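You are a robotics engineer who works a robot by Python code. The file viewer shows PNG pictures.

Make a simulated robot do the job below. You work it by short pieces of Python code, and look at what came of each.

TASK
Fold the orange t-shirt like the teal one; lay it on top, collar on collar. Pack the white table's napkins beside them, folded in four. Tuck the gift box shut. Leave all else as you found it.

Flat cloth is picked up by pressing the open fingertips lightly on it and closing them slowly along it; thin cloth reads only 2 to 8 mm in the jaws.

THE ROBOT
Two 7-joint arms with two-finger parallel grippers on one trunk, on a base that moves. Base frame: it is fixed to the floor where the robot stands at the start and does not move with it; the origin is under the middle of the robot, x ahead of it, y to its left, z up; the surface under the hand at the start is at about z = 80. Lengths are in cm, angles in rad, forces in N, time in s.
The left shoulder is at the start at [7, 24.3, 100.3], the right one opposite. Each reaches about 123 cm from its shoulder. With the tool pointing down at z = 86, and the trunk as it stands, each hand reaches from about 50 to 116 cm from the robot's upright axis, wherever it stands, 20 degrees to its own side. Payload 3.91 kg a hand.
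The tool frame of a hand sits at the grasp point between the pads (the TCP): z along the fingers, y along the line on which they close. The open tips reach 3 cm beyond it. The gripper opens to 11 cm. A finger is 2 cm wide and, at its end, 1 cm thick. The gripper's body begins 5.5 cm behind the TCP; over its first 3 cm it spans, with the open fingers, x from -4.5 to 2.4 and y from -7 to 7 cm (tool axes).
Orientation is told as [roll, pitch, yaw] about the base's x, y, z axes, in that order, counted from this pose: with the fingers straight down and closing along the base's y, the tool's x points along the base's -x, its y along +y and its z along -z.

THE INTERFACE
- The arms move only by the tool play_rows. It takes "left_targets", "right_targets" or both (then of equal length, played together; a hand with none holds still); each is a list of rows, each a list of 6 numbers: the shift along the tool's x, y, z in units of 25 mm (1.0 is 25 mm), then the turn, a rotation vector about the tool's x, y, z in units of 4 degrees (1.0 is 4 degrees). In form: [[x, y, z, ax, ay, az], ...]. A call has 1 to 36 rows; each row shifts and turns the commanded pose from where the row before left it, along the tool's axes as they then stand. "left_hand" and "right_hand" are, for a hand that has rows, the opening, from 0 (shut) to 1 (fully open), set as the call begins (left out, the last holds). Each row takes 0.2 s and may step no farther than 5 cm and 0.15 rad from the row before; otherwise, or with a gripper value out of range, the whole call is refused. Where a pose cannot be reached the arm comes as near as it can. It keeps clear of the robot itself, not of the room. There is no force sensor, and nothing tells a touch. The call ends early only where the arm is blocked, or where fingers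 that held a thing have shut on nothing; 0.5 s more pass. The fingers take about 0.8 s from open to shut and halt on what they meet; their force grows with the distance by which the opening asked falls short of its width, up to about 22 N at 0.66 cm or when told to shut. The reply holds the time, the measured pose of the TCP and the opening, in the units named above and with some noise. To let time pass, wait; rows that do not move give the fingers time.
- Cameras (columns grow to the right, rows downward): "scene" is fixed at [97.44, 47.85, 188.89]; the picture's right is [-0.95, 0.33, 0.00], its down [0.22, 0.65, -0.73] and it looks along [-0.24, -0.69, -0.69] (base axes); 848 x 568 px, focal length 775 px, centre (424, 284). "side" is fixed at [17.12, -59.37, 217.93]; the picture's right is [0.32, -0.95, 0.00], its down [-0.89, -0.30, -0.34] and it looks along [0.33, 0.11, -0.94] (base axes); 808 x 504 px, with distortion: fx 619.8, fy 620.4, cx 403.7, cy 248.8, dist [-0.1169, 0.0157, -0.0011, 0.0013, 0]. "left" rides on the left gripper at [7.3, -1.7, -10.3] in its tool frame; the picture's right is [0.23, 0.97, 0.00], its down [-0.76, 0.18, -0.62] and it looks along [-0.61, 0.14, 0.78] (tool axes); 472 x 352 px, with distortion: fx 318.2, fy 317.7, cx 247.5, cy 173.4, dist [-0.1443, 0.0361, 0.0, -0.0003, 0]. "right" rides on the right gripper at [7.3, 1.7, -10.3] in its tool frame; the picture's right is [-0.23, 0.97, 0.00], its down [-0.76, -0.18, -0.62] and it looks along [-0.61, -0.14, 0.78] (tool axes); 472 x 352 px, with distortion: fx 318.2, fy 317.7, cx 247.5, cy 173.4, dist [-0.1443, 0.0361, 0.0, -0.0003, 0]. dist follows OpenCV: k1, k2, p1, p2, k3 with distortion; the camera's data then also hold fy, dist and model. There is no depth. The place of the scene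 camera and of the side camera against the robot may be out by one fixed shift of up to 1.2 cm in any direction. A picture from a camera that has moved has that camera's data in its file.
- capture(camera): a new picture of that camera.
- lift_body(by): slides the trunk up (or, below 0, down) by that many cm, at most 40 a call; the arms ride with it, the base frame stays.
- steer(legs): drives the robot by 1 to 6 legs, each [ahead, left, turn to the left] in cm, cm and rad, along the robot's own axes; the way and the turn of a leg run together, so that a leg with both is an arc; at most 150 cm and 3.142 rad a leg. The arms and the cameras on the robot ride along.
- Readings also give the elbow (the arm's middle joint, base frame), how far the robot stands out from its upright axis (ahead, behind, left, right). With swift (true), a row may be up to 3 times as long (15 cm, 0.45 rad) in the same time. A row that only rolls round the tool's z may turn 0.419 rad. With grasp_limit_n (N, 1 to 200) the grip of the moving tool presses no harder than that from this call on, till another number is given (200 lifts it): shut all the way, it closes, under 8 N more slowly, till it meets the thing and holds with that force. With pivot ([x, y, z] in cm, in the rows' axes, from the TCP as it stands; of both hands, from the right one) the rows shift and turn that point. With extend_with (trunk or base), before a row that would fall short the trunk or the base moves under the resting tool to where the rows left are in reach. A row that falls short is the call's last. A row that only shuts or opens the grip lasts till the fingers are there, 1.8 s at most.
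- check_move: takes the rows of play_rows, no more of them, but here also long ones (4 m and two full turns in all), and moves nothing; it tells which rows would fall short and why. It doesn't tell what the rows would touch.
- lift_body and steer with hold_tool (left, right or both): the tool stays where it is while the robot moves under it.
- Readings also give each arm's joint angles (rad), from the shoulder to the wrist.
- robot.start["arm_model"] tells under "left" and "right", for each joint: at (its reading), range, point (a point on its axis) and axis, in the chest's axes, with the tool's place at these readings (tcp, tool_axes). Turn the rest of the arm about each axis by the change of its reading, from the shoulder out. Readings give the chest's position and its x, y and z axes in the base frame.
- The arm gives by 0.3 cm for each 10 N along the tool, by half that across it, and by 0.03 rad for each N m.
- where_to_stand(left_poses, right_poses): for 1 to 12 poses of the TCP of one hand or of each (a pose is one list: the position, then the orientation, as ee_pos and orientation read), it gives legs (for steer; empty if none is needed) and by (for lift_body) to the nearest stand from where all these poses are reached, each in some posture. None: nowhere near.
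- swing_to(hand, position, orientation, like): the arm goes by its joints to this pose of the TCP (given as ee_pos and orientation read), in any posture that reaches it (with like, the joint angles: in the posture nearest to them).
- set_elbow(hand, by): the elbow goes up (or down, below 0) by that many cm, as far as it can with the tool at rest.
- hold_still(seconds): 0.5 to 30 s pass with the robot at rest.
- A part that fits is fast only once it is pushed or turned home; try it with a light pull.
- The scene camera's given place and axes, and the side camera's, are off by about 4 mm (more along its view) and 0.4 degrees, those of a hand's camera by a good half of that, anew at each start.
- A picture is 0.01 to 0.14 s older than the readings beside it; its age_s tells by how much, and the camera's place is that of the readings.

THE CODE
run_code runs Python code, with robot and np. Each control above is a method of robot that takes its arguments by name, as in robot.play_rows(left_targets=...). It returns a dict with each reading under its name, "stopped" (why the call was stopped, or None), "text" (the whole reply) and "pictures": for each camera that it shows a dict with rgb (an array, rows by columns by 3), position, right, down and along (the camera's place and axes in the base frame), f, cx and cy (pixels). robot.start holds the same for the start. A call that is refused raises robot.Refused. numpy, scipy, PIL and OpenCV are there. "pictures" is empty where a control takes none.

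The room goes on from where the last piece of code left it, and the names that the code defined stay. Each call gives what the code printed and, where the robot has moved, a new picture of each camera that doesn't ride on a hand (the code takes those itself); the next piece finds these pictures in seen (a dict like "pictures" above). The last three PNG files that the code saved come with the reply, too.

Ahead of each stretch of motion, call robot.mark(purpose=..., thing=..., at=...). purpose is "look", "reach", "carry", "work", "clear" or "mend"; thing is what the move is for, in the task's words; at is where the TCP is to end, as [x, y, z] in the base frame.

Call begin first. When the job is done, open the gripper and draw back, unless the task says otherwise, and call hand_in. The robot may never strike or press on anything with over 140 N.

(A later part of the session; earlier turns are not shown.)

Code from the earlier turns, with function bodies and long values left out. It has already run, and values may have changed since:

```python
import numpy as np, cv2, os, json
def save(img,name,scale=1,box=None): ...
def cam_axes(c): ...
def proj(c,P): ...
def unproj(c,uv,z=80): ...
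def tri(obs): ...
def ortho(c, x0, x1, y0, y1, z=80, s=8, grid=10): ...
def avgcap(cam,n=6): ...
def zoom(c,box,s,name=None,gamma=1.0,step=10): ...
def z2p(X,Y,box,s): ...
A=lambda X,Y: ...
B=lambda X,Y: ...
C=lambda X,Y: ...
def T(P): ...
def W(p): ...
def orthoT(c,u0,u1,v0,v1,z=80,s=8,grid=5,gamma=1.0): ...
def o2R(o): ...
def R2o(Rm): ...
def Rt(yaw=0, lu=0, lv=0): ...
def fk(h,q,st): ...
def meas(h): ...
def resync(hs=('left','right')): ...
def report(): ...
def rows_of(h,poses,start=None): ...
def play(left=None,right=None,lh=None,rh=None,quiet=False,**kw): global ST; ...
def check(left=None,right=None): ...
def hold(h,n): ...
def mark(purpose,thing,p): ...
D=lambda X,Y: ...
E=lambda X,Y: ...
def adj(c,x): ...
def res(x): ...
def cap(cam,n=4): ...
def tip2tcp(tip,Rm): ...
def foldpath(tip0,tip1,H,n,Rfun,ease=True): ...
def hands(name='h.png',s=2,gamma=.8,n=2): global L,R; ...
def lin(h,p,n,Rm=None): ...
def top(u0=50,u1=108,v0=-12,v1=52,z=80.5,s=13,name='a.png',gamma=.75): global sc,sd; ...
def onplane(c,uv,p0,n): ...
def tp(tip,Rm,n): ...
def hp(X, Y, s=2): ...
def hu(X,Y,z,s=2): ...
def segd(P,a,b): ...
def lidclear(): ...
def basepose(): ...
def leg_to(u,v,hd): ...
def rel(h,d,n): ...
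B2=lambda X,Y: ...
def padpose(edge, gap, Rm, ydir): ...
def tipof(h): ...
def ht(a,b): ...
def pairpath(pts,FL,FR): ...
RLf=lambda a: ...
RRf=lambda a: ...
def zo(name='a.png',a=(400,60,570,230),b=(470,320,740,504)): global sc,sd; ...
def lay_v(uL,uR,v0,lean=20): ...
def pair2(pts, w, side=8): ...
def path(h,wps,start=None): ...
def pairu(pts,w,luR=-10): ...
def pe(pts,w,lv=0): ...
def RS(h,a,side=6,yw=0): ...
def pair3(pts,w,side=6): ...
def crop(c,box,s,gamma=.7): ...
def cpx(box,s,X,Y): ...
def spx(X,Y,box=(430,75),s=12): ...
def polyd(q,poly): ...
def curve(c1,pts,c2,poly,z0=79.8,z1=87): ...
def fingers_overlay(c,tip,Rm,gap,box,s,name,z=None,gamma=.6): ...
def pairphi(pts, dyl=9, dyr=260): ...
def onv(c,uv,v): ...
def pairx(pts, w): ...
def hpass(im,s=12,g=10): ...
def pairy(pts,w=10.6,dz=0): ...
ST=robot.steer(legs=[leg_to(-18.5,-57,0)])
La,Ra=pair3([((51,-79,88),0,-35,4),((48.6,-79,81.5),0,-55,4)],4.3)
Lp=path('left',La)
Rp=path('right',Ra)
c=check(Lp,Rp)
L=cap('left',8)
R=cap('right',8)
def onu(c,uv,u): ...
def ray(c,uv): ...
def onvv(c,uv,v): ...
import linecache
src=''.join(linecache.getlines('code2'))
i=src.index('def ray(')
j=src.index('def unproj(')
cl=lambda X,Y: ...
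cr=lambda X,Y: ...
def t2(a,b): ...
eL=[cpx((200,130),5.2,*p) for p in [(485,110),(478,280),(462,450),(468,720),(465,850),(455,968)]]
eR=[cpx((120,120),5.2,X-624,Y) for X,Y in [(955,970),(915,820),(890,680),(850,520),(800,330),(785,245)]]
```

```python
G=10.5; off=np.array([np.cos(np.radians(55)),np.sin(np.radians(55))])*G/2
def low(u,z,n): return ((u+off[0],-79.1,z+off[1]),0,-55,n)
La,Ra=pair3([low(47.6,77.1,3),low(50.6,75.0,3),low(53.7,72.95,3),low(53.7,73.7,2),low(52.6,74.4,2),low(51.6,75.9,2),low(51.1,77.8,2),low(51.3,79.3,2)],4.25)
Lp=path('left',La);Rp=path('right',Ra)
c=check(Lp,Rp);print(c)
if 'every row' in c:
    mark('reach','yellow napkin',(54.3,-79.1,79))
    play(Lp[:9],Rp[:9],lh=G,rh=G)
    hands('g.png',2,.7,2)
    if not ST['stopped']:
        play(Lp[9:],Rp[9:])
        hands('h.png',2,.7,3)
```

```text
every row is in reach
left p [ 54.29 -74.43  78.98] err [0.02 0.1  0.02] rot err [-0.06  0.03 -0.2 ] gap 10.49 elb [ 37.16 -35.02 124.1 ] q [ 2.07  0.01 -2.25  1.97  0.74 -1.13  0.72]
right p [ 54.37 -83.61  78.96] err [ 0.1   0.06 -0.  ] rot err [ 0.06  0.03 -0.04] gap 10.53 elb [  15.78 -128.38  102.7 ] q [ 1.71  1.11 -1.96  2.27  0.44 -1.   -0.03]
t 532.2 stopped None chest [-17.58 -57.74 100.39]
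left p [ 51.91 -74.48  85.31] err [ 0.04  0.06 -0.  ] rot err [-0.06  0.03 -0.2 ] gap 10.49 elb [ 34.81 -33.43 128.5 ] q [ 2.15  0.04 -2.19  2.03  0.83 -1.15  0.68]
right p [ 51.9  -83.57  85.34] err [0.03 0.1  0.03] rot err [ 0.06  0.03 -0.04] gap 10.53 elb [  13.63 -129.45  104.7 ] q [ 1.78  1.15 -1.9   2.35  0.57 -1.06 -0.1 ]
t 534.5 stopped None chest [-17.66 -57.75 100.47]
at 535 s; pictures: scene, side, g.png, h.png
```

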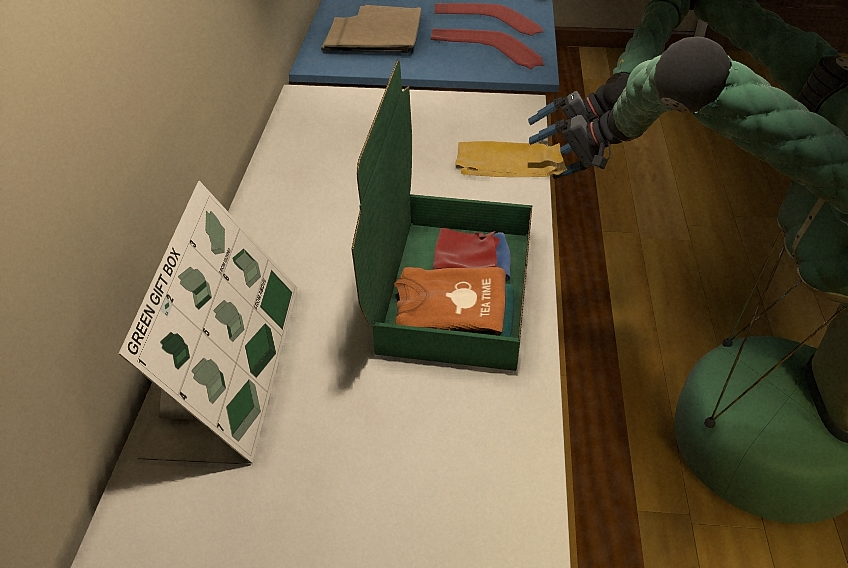

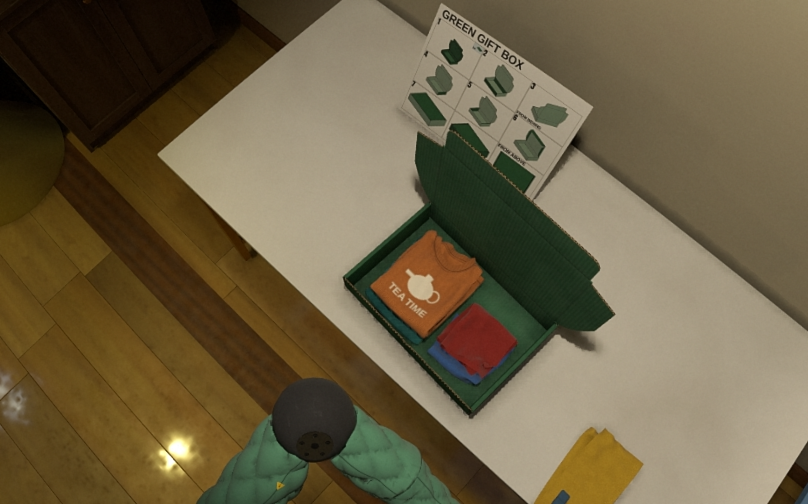

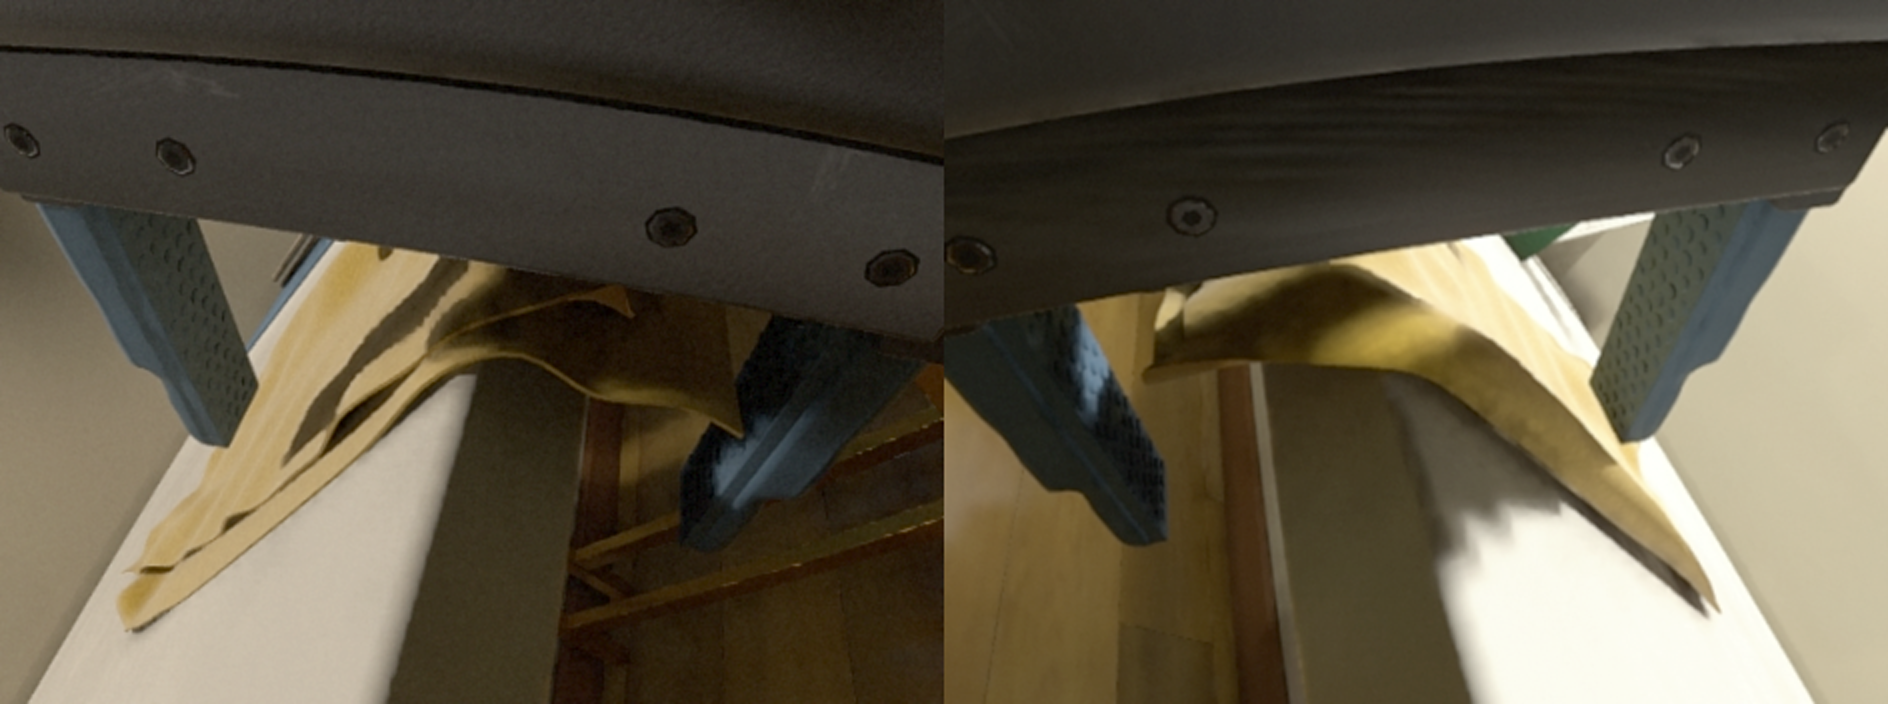

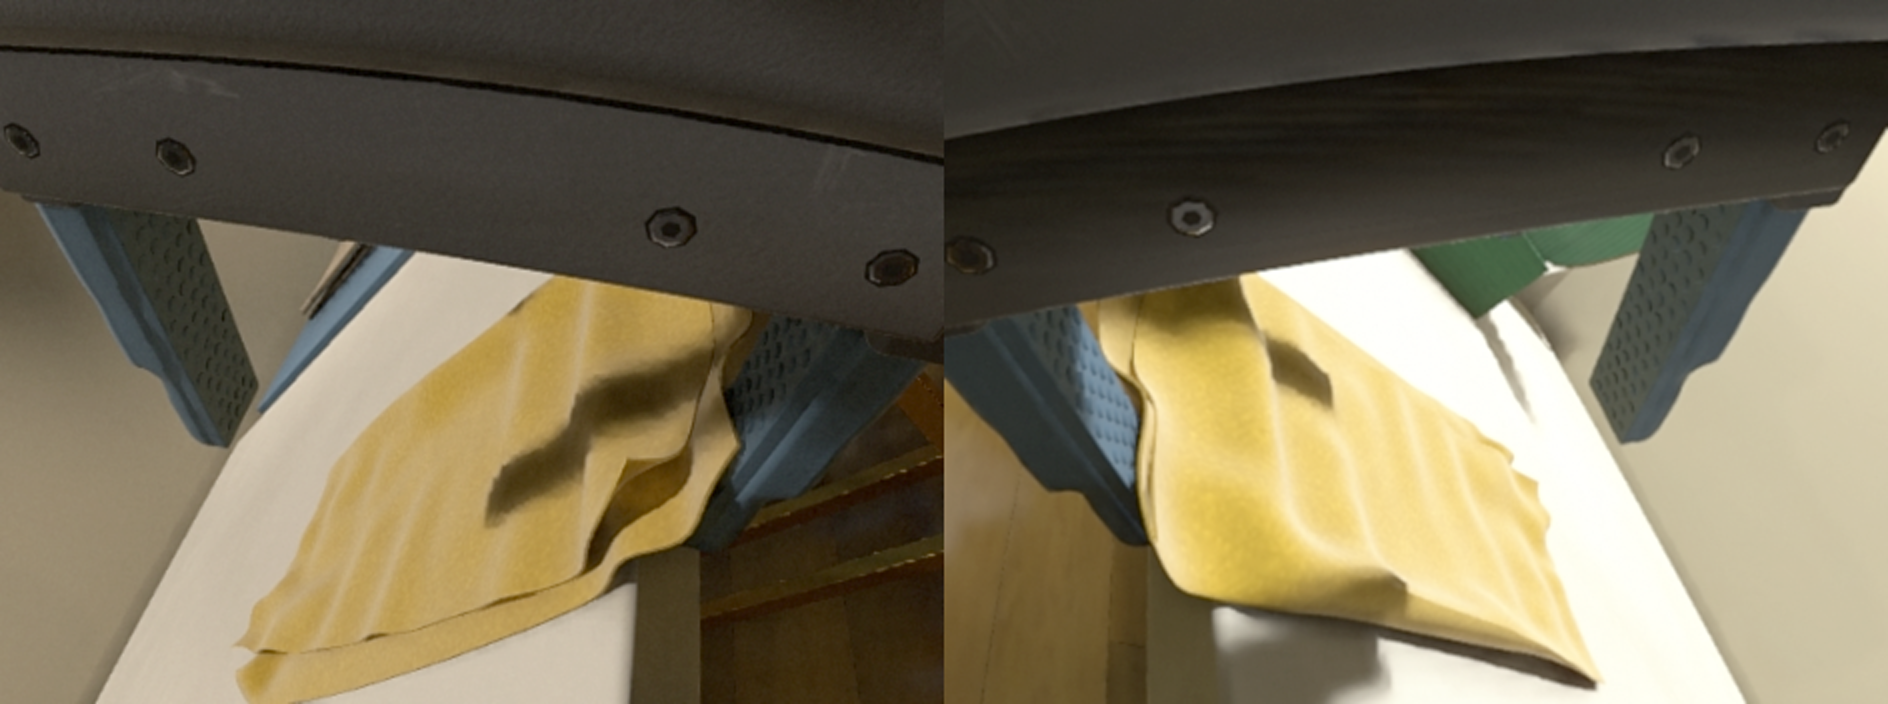

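```python
La,Ra=pair3([((54.3,-79.1,83.6),0,-55,3),((54.0,-79.1,82.7),0,-55,4),((54.0,-79.1,82.7),0,-55,3)],4.25)
play(path('left',La),path('right',Ra),lh=0,rh=0,grasp_limit_n=12)
hands('h.png',2,.7,3)
```

```text
left p [ 51.63 -74.46  84.45] err [0.07 0.08 0.04] rot err [ 0.25  0.24 -0.21] gap 0.23 elb [ 34.97 -33.8  128.2 ] q [ 2.15  0.04 -2.2   2.03  0.83 -1.15  0.69]
right p [ 51.63 -83.62  84.41] err [ 0.07  0.04 -0.  ] rot err [0.06 0.03 0.07] gap 0.23 elb [  13.68 -129.54  104.6 ] q [ 1.78  1.16 -1.92  2.35  0.55 -1.06 -0.08]
t 540.9 stopped None chest [-17.63 -57.76 100.54]
at 541 s; pictures: scene, side, h.png
```

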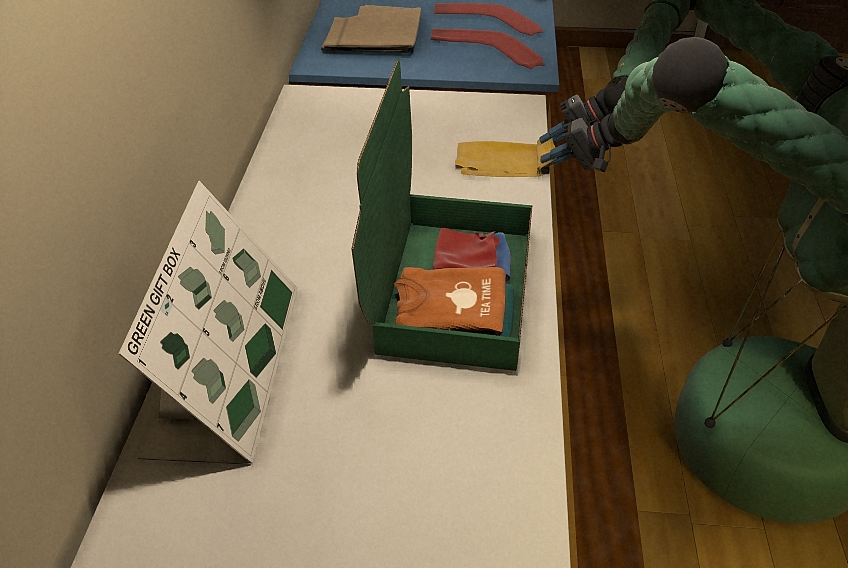

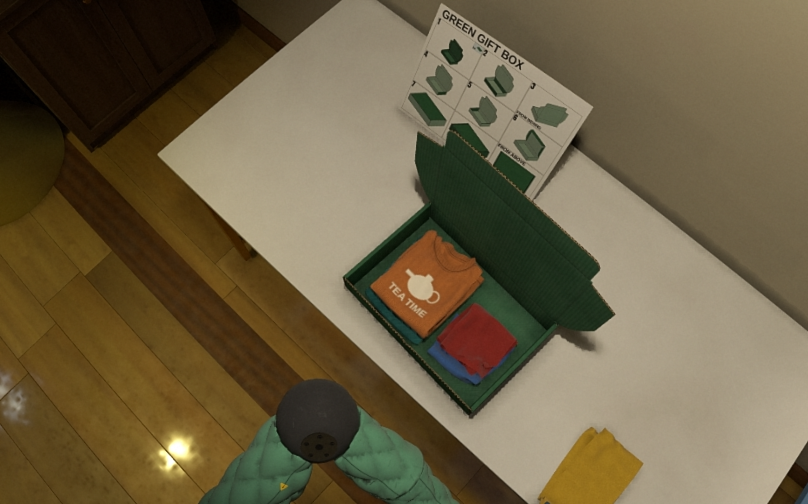

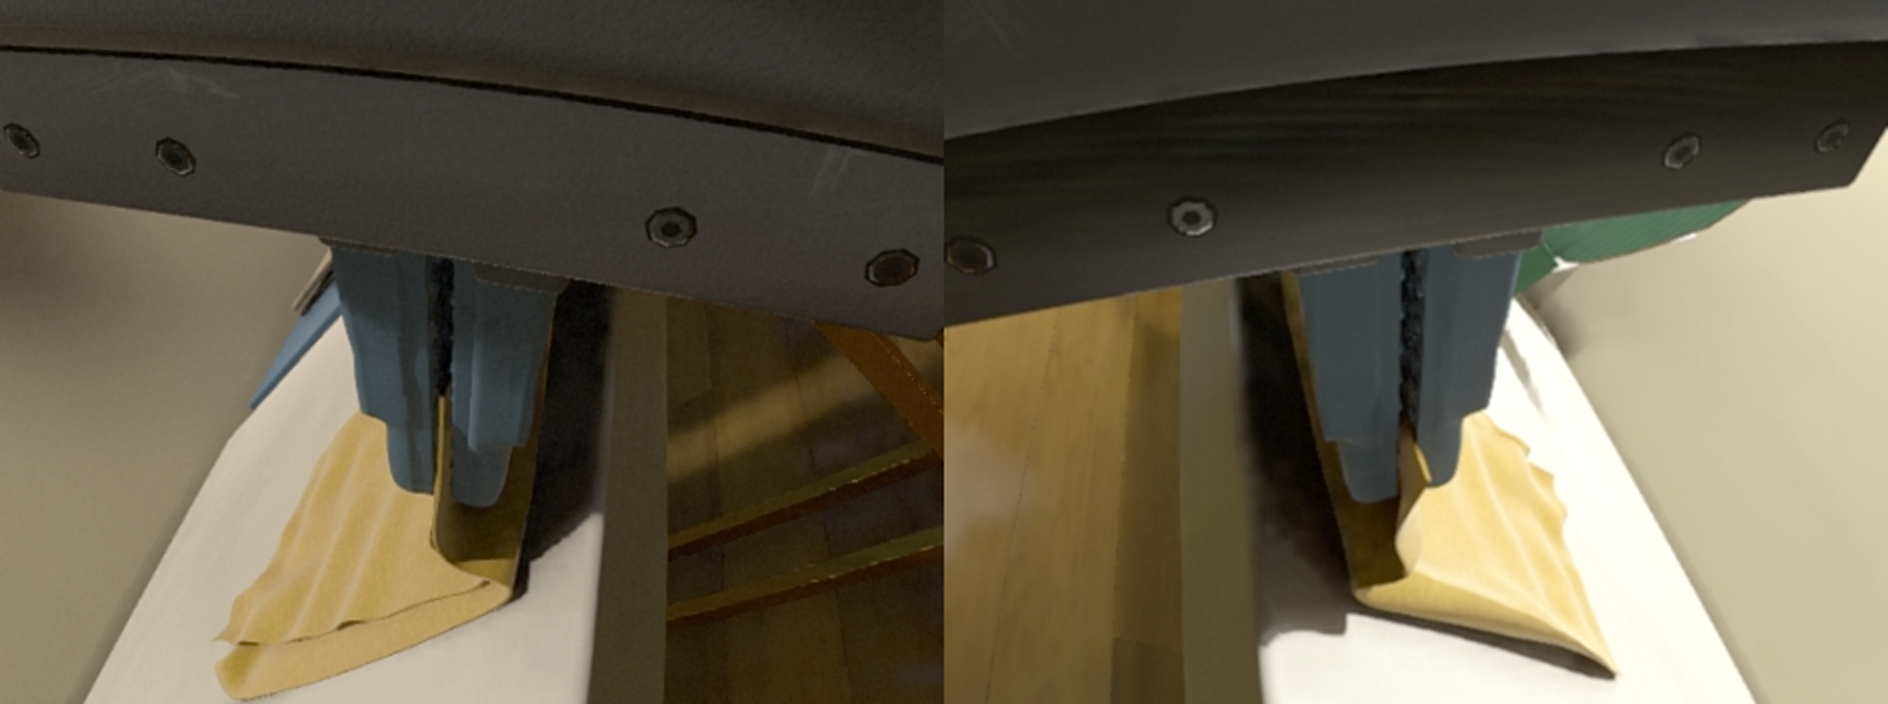

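```python
sc=cap('scene',6); sd=cap('side',8)
save(np.hstack([orthoT(sd,54,90,-56,-26,z=82.3,s=24,gamma=.55),orthoT(sc,54,90,-56,-26,z=82.3,s=24,gamma=.55)]),'c.png')
```

```text
at 541 s; pictures: c.png
```

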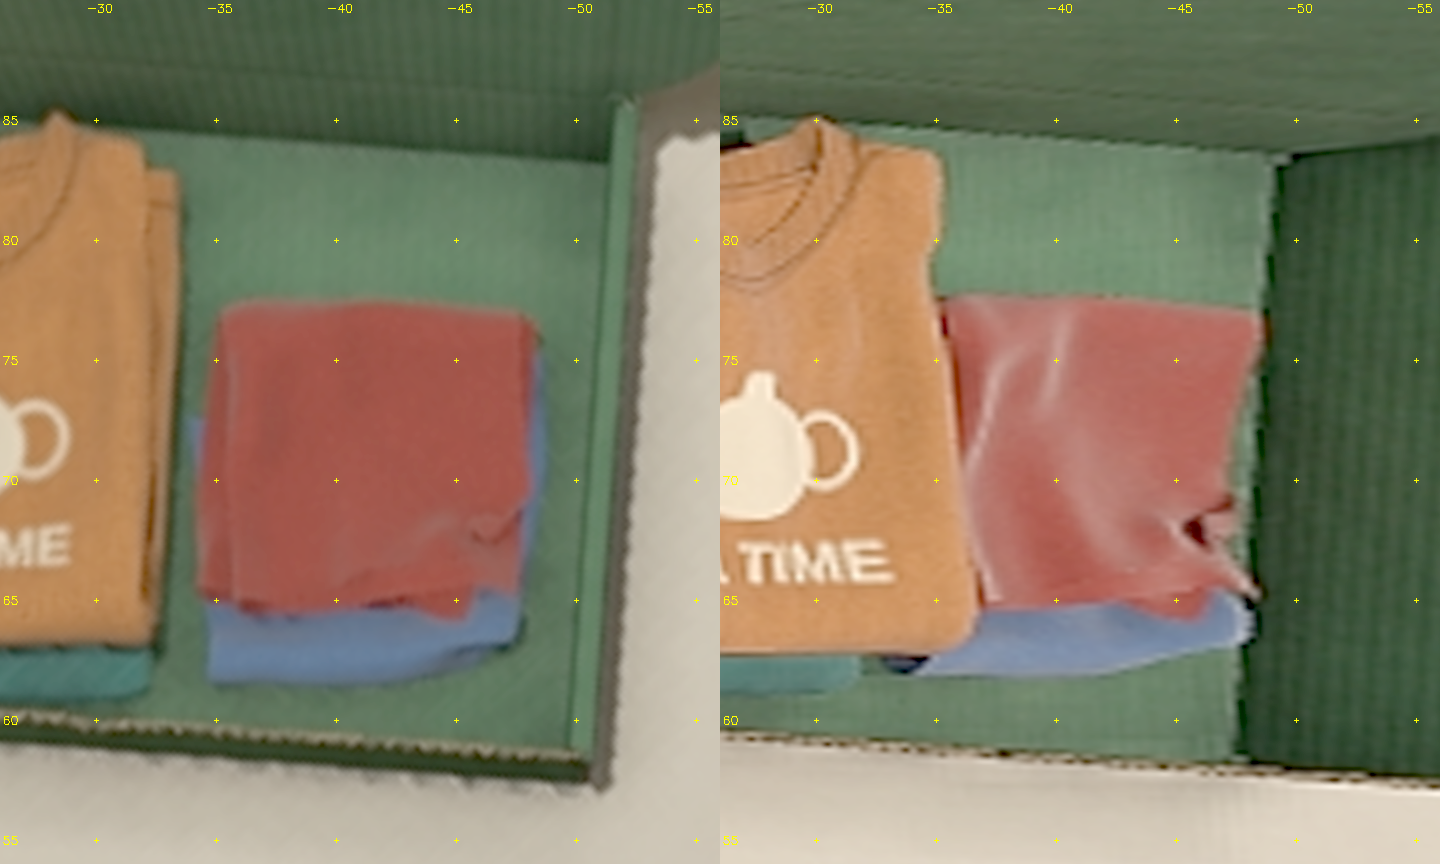

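```python
La,Ra=pair3([((54.0,-79.1,87.5),0,-47,3),((59.5,-78.8,97.5),0,-28,4),((63.5,-76,107.5),0,-13,4),((64.5,-64,114),-1,-6,4),((65,-49,114.2),-3,-5,5),((65.2,-41.7,112),-3.8,-5,3),((65.2,-41.6,108.3),-3.8,-5,3)],4.25)
Lp=path('left',La);Rp=path('right',Ra)
c=check(Lp,Rp);print(c)
if 'every row' in c:
    mark('carry','yellow napkin',(65,-41.6,111.3))
    play(Lp,Rp,grasp_limit_n=20)
    lidclear()
    hands('h.png',2,.7,2)
    sc=cap('scene',3); zoom(sc,(410,110,570,290),5,'c.png',.6)
```

```text
every row is in reach
left p [ 65.29 -36.76 111.24] err [ 0.04  0.27 -0.03] rot err [-0.1  -0.06  0.13] gap 0.23 elb [ 25.39  -1.72 124.8 ] q [ 2.17  0.68 -1.89  1.54  2.04 -1.52 -0.84]
right p [ 64.75 -45.8  111.32] err [0.11 0.33 0.05] rot err [ 0.03 -0.19 -0.23] gap 0.23 elb [ 35.87 -90.65 125.6 ] q [ 2.07  0.24 -1.73  1.35  2.   -1.51 -0.41]
t 546.6 stopped None chest [-17.41 -57.12 100.54]
left wrist [ 63.75 -34.64 130.06] forearm axis to lid 24.9
right wrist [ 62.9  -47.68 130.14] forearm axis to lid 24.9
at 547 s; pictures: scene, side, h.png, c.png
```

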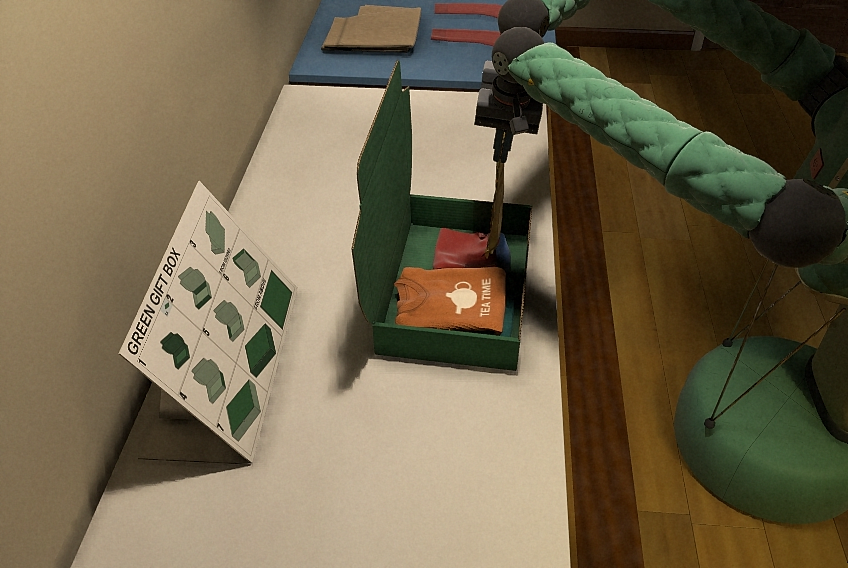

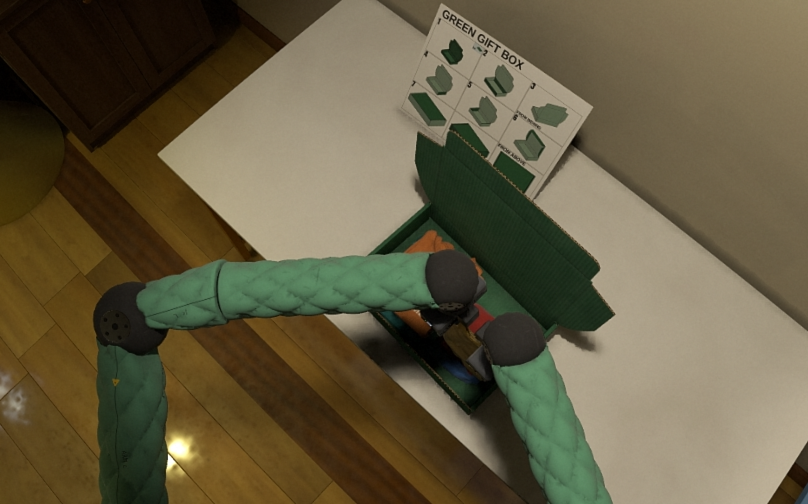

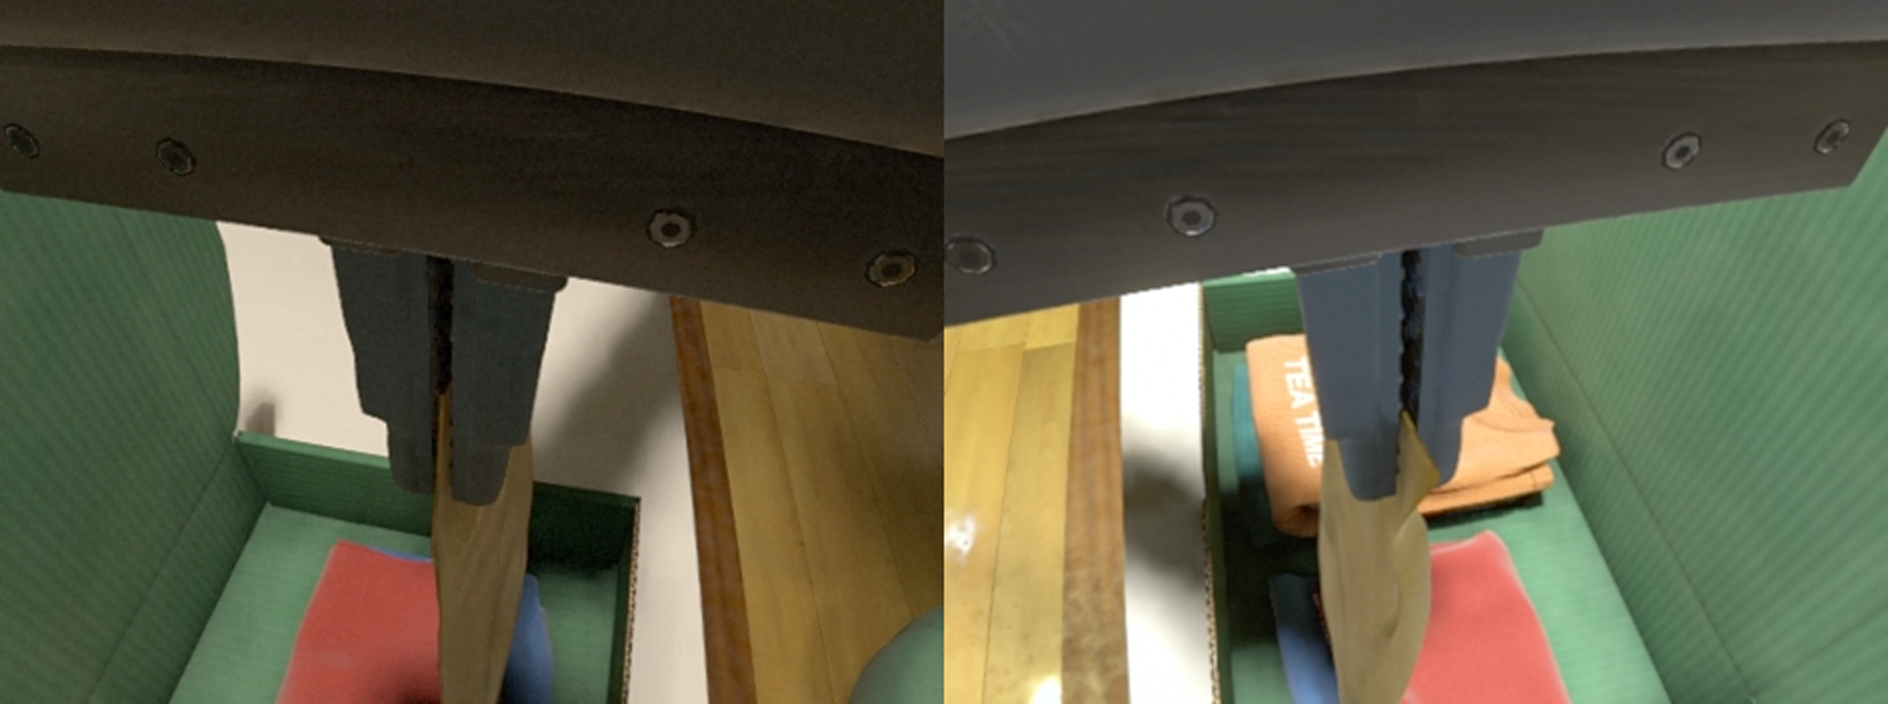

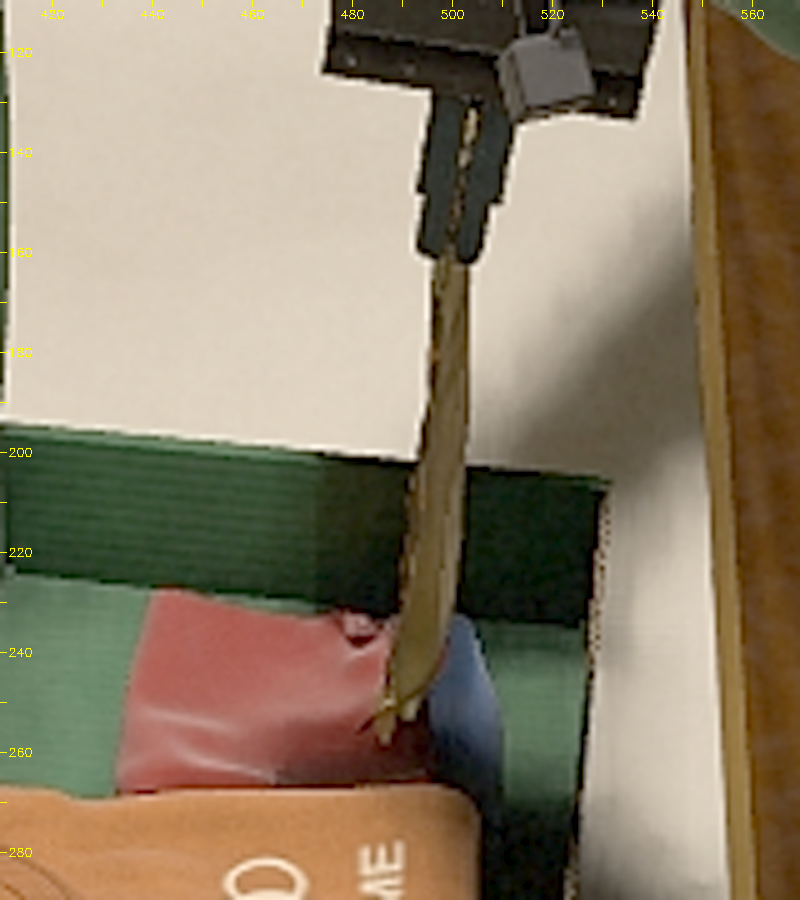

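```python
for p,v in [((486.5,258),-36.5),((483,256),-36.5),((492,253),-34.5),((492,253),-36)]: print(onplane(sc,p,(0,v,0),(0,1,0)))
for P in [(65.5,-36,85),(65,-48,85),(65,-48,84),(66,-42,85)]: print(proj(sc,W(np.array(P))))
```

```text
[ 66.73 -36.5   84.71]
[ 67.47 -36.5   85.19]
[ 65.75 -34.5   87.85]
[ 65.71 -36.    86.56]
[492.6  258.86]
[496.08 222.09]
[495.79 225.74]
[490.78 239.79]
at 547 s; pictures: none, as the robot has not moved
```

```python
bx=lambda u,z,a,n:((u,-41.7-(u-65)*.066,z),-3.8,a,n)
La,Ra=pair3([bx(65.5,106.7,-5,2),bx(68.2,104.8,-6,2),bx(72.2,101.6,-10,3),bx(76.2,97.7,-16,3),bx(79.6,93.6,-24,3)],4.25)
Lp=path('left',La);Rp=path('right',Ra)
c=check(Lp,Rp);print(c)
if 'every row' in c:
    mark('work','yellow napkin',(78.4,-42.6,96.3))
    play(Lp,Rp)
    lidclear()
    hands('h.png',2,.6,2)
    sc=cap('scene',3); zoom(sc,(400,160,560,290),6,'c.png',.55)
```

```text
every row is in reach
left p [ 78.64 -37.92  96.34] err [-0.05  0.11  0.01] rot err [-0.12  0.12 -0.08] gap 0.23 elb [ 30.87  -4.43 118.3 ] q [ 2.    0.62 -1.97  1.45  1.73 -1.08 -0.85]
right p [ 78.14 -46.98  96.3 ] err [ 0.06  0.16 -0.03] rot err [-0.09 -0.   -0.08] gap 0.23 elb [ 39.31 -88.79 118.5 ] q [ 1.93  0.2  -1.88  1.28  1.63 -1.18 -0.44]
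t 550.9 stopped None chest [-17.32 -57.16 100.57]
left wrist [ 71.15 -35.38 113.61] forearm axis to lid 15.4
right wrist [ 70.34 -48.41 113.56] forearm axis to lid 15.3
at 551 s; pictures: scene, side, h.png, c.png
```

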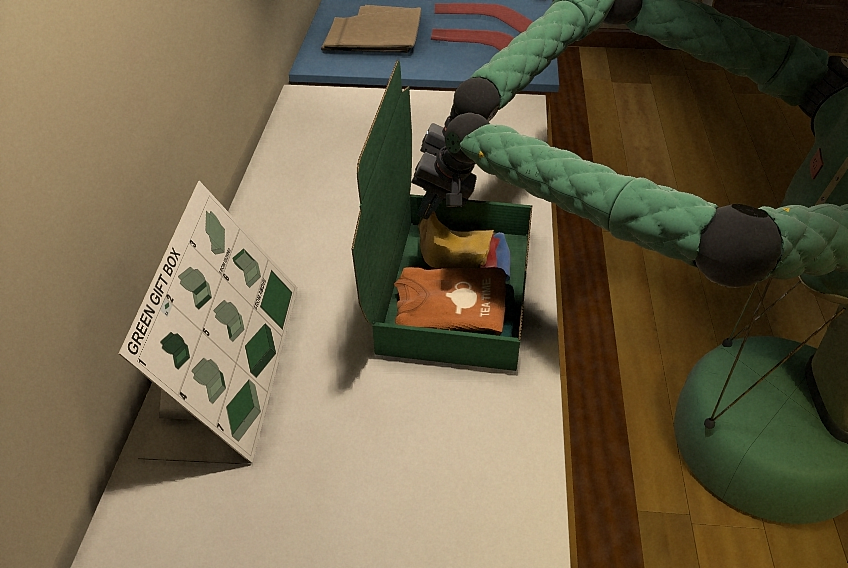

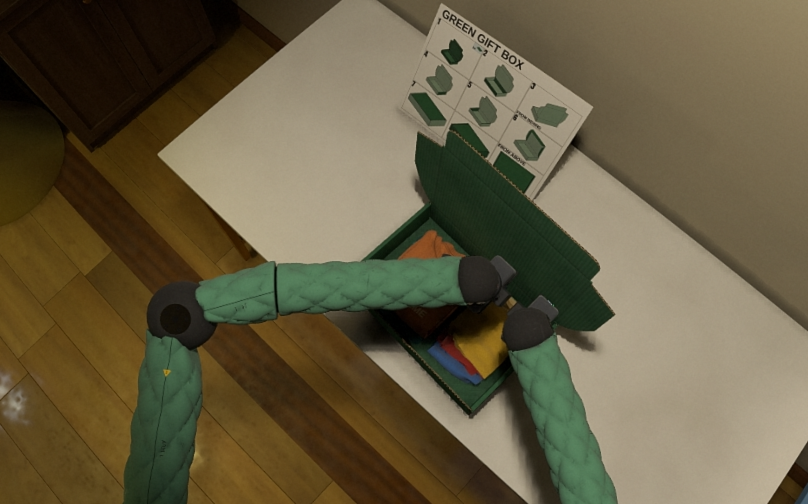

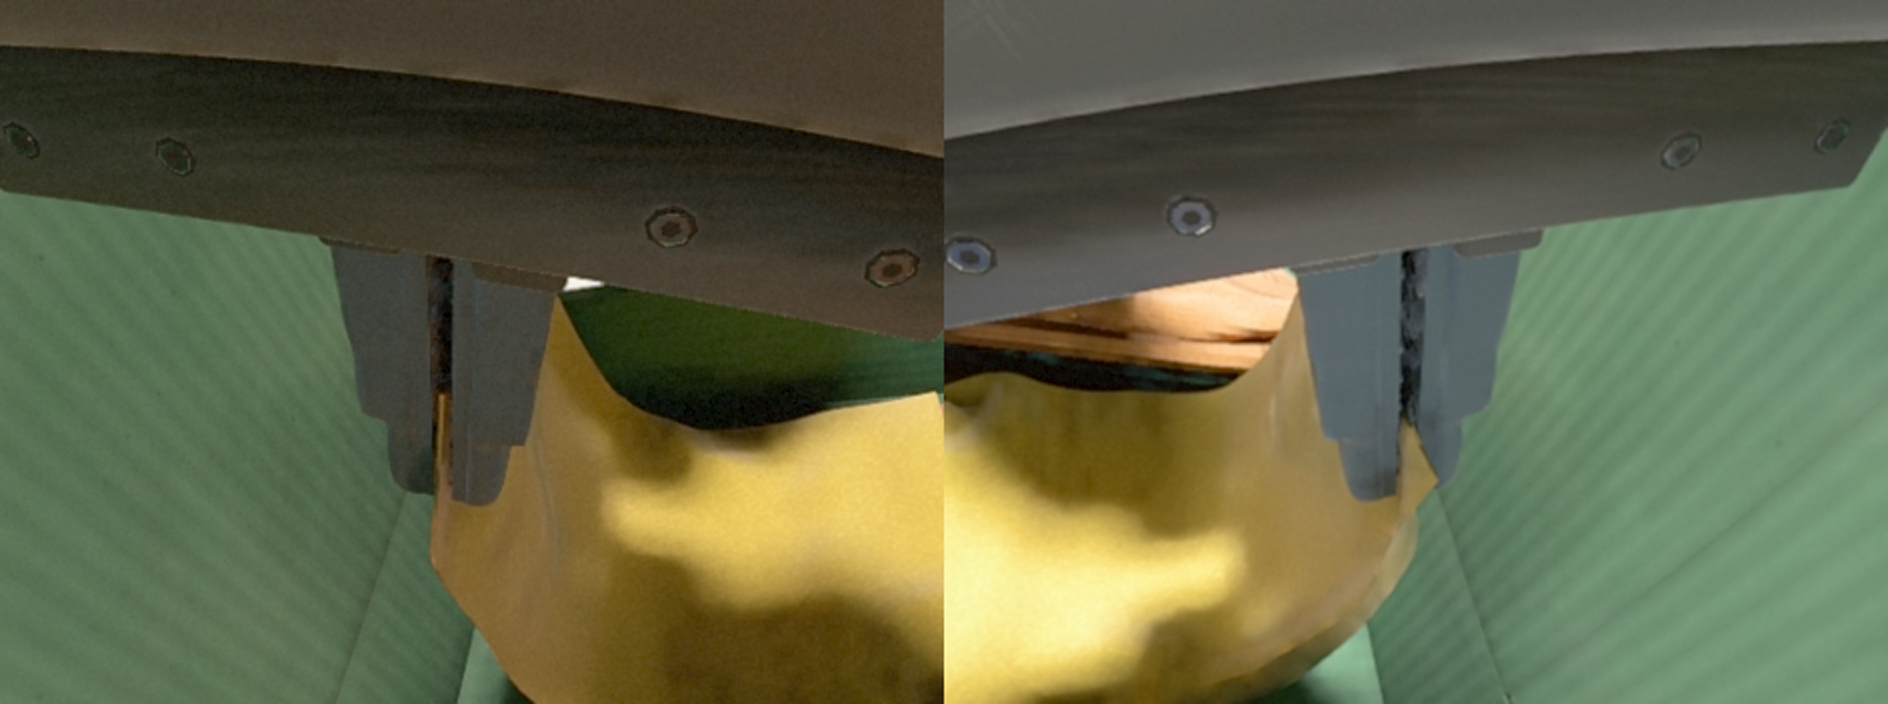

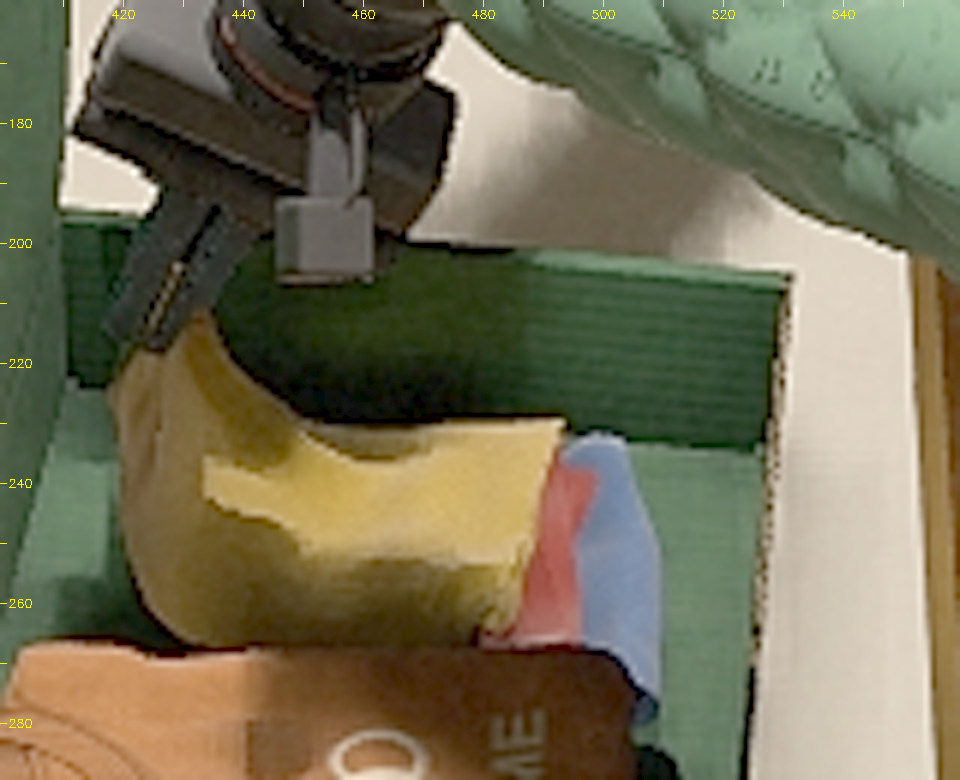

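```python
La,Ra=pair3([bx(79.2,91.6,-26,2),bx(76,91.2,-25,3),bx(72.3,89.4,-23,3),bx(69.9,86.9,-21,3),bx(69.1,84.7,-20,3)],4.25)
Lp=path('left',La);Rp=path('right',Ra)
c=check(Lp,Rp);print(c)
if 'every row' in c:
    mark('work','yellow napkin',(68.1,-42,87.5))
    play(Lp,Rp)
    hands('h.png',2,.6,2)
    sc=cap('scene',3); zoom(sc,(400,160,560,290),6,'c.png',.55)
```

```text
every row is in reach
left p [ 68.32 -37.31  87.44] err [-0.06  0.04 -0.06] rot err [-0.18 -0.28  0.2 ] gap 0.23 elb [ 27.58   1.   116.1 ] q [ 1.98  0.74 -2.04  1.75  1.62 -1.03 -0.67]
right p [ 67.81 -46.36  87.39] err [ 0.03  0.1  -0.11] rot err [-0.15 -0.29 -0.06] gap 0.23 elb [ 39.07 -92.18 117.3 ] q [ 1.92  0.27 -1.93  1.57  1.57 -1.12 -0.2 ]
t 554.3 stopped None chest [-17.38 -57.14 100.57]
at 554 s; pictures: scene, side, h.png, c.png
```

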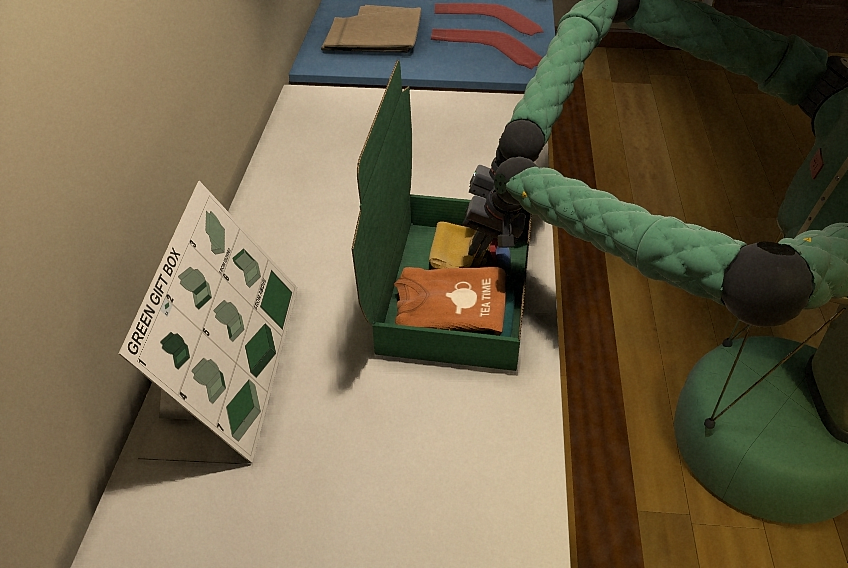

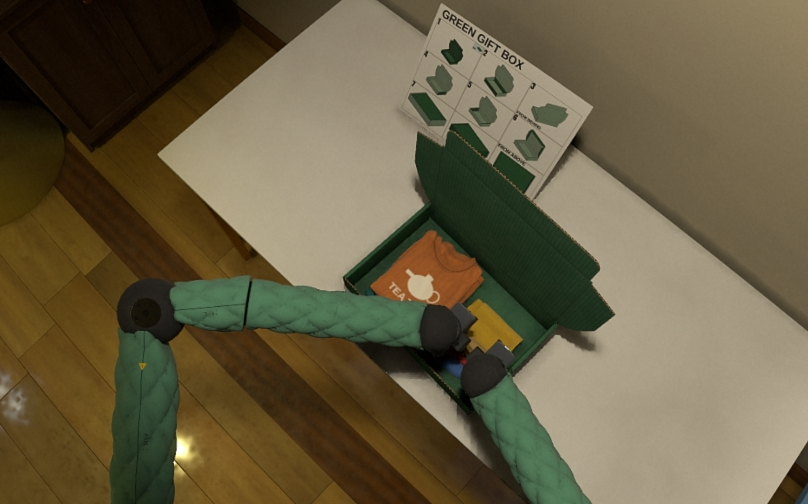

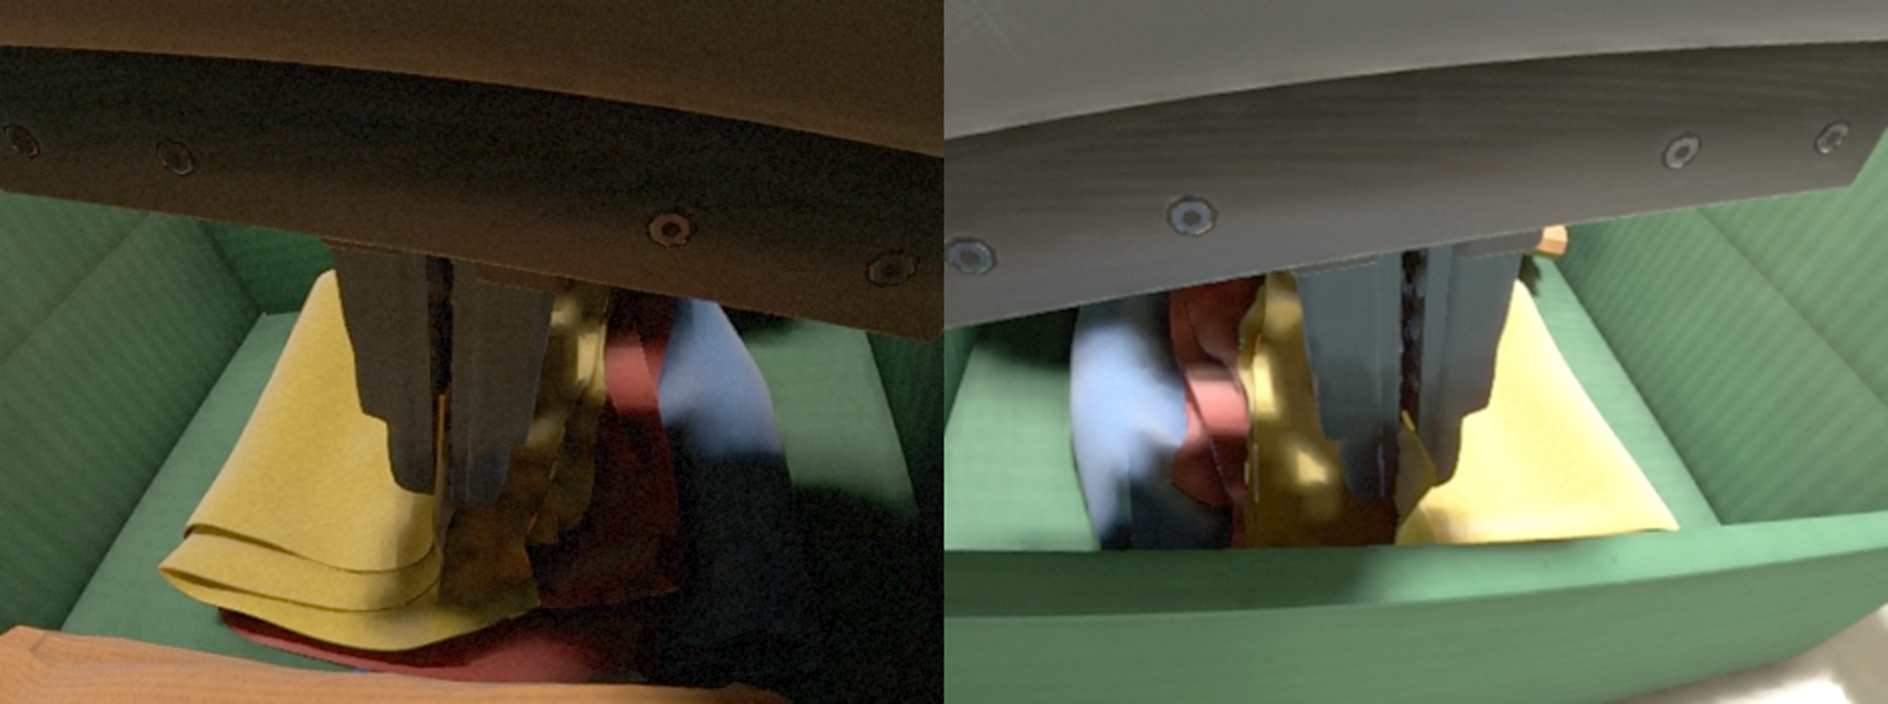

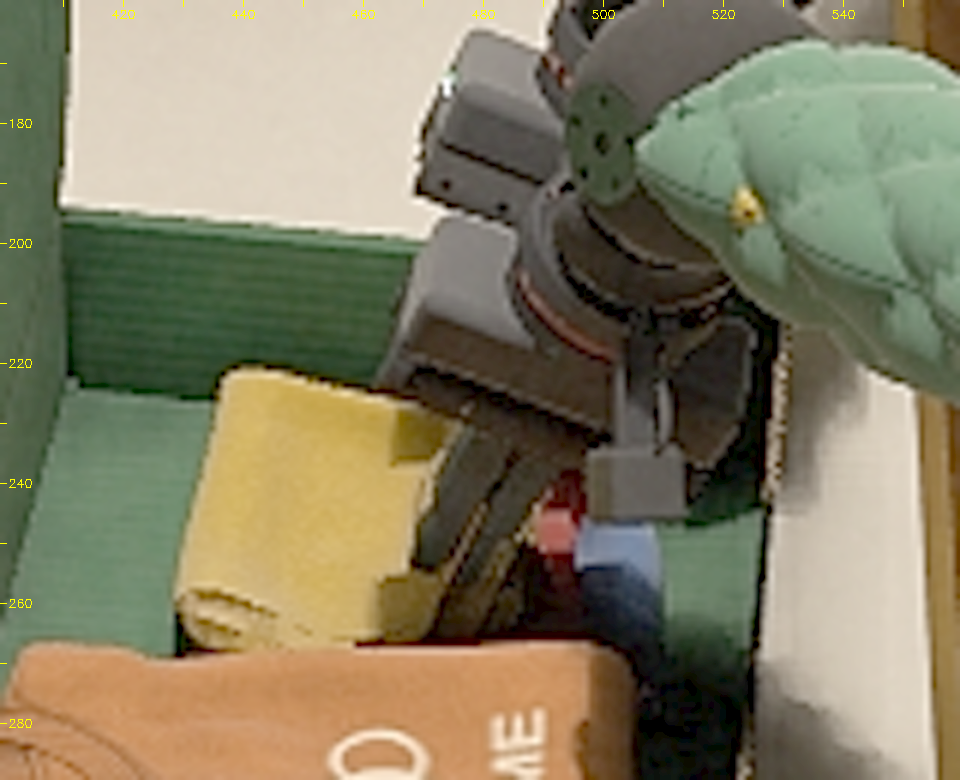

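```python
mark('clear','yellow napkin',(63.5,-41.6,98))
play(hold('left',2),hold('right',2),lh=1.5,rh=1.5,quiet=True)
La,Ra=pair3([bx(68.8,84.3,-16,2),bx(66.3,84.0,-9,3),bx(63.6,84.0,-4,3),bx(63.3,87,-2,2),bx(62.5,96,0,3)],4.25)
Lp=path('left',La);Rp=path('right',Ra)
c=check(Lp,Rp);print(c)
if 'every row' in c:
    play(Lp,Rp,grasp_limit_n=200)
    hands('h.png',2,.6,3)
    sc=cap('scene',3); zoom(sc,(380,180,560,350),5,'c.png',.55)
```

```text
every row is in reach
left p [ 62.67 -36.9   99.02] err [-0.14  0.08  0.04] rot err [-0.18  0.13  0.1 ] gap 1.52 elb [ 26.01   0.09 121.  ] q [ 2.1   0.72 -1.97  1.67  2.02 -1.42 -0.79]
right p [ 62.16 -45.93  99.02] err [-0.03  0.16  0.04] rot err [-0.23 -0.21 -0.11] gap 1.52 elb [ 37.84 -92.62 120.4 ] q [ 1.97  0.28 -1.78  1.49  1.98 -1.41 -0.34]
t 559.1 stopped None chest [-17.4  -57.14 100.45]
at 559 s; pictures: scene, side, h.png, c.png
```

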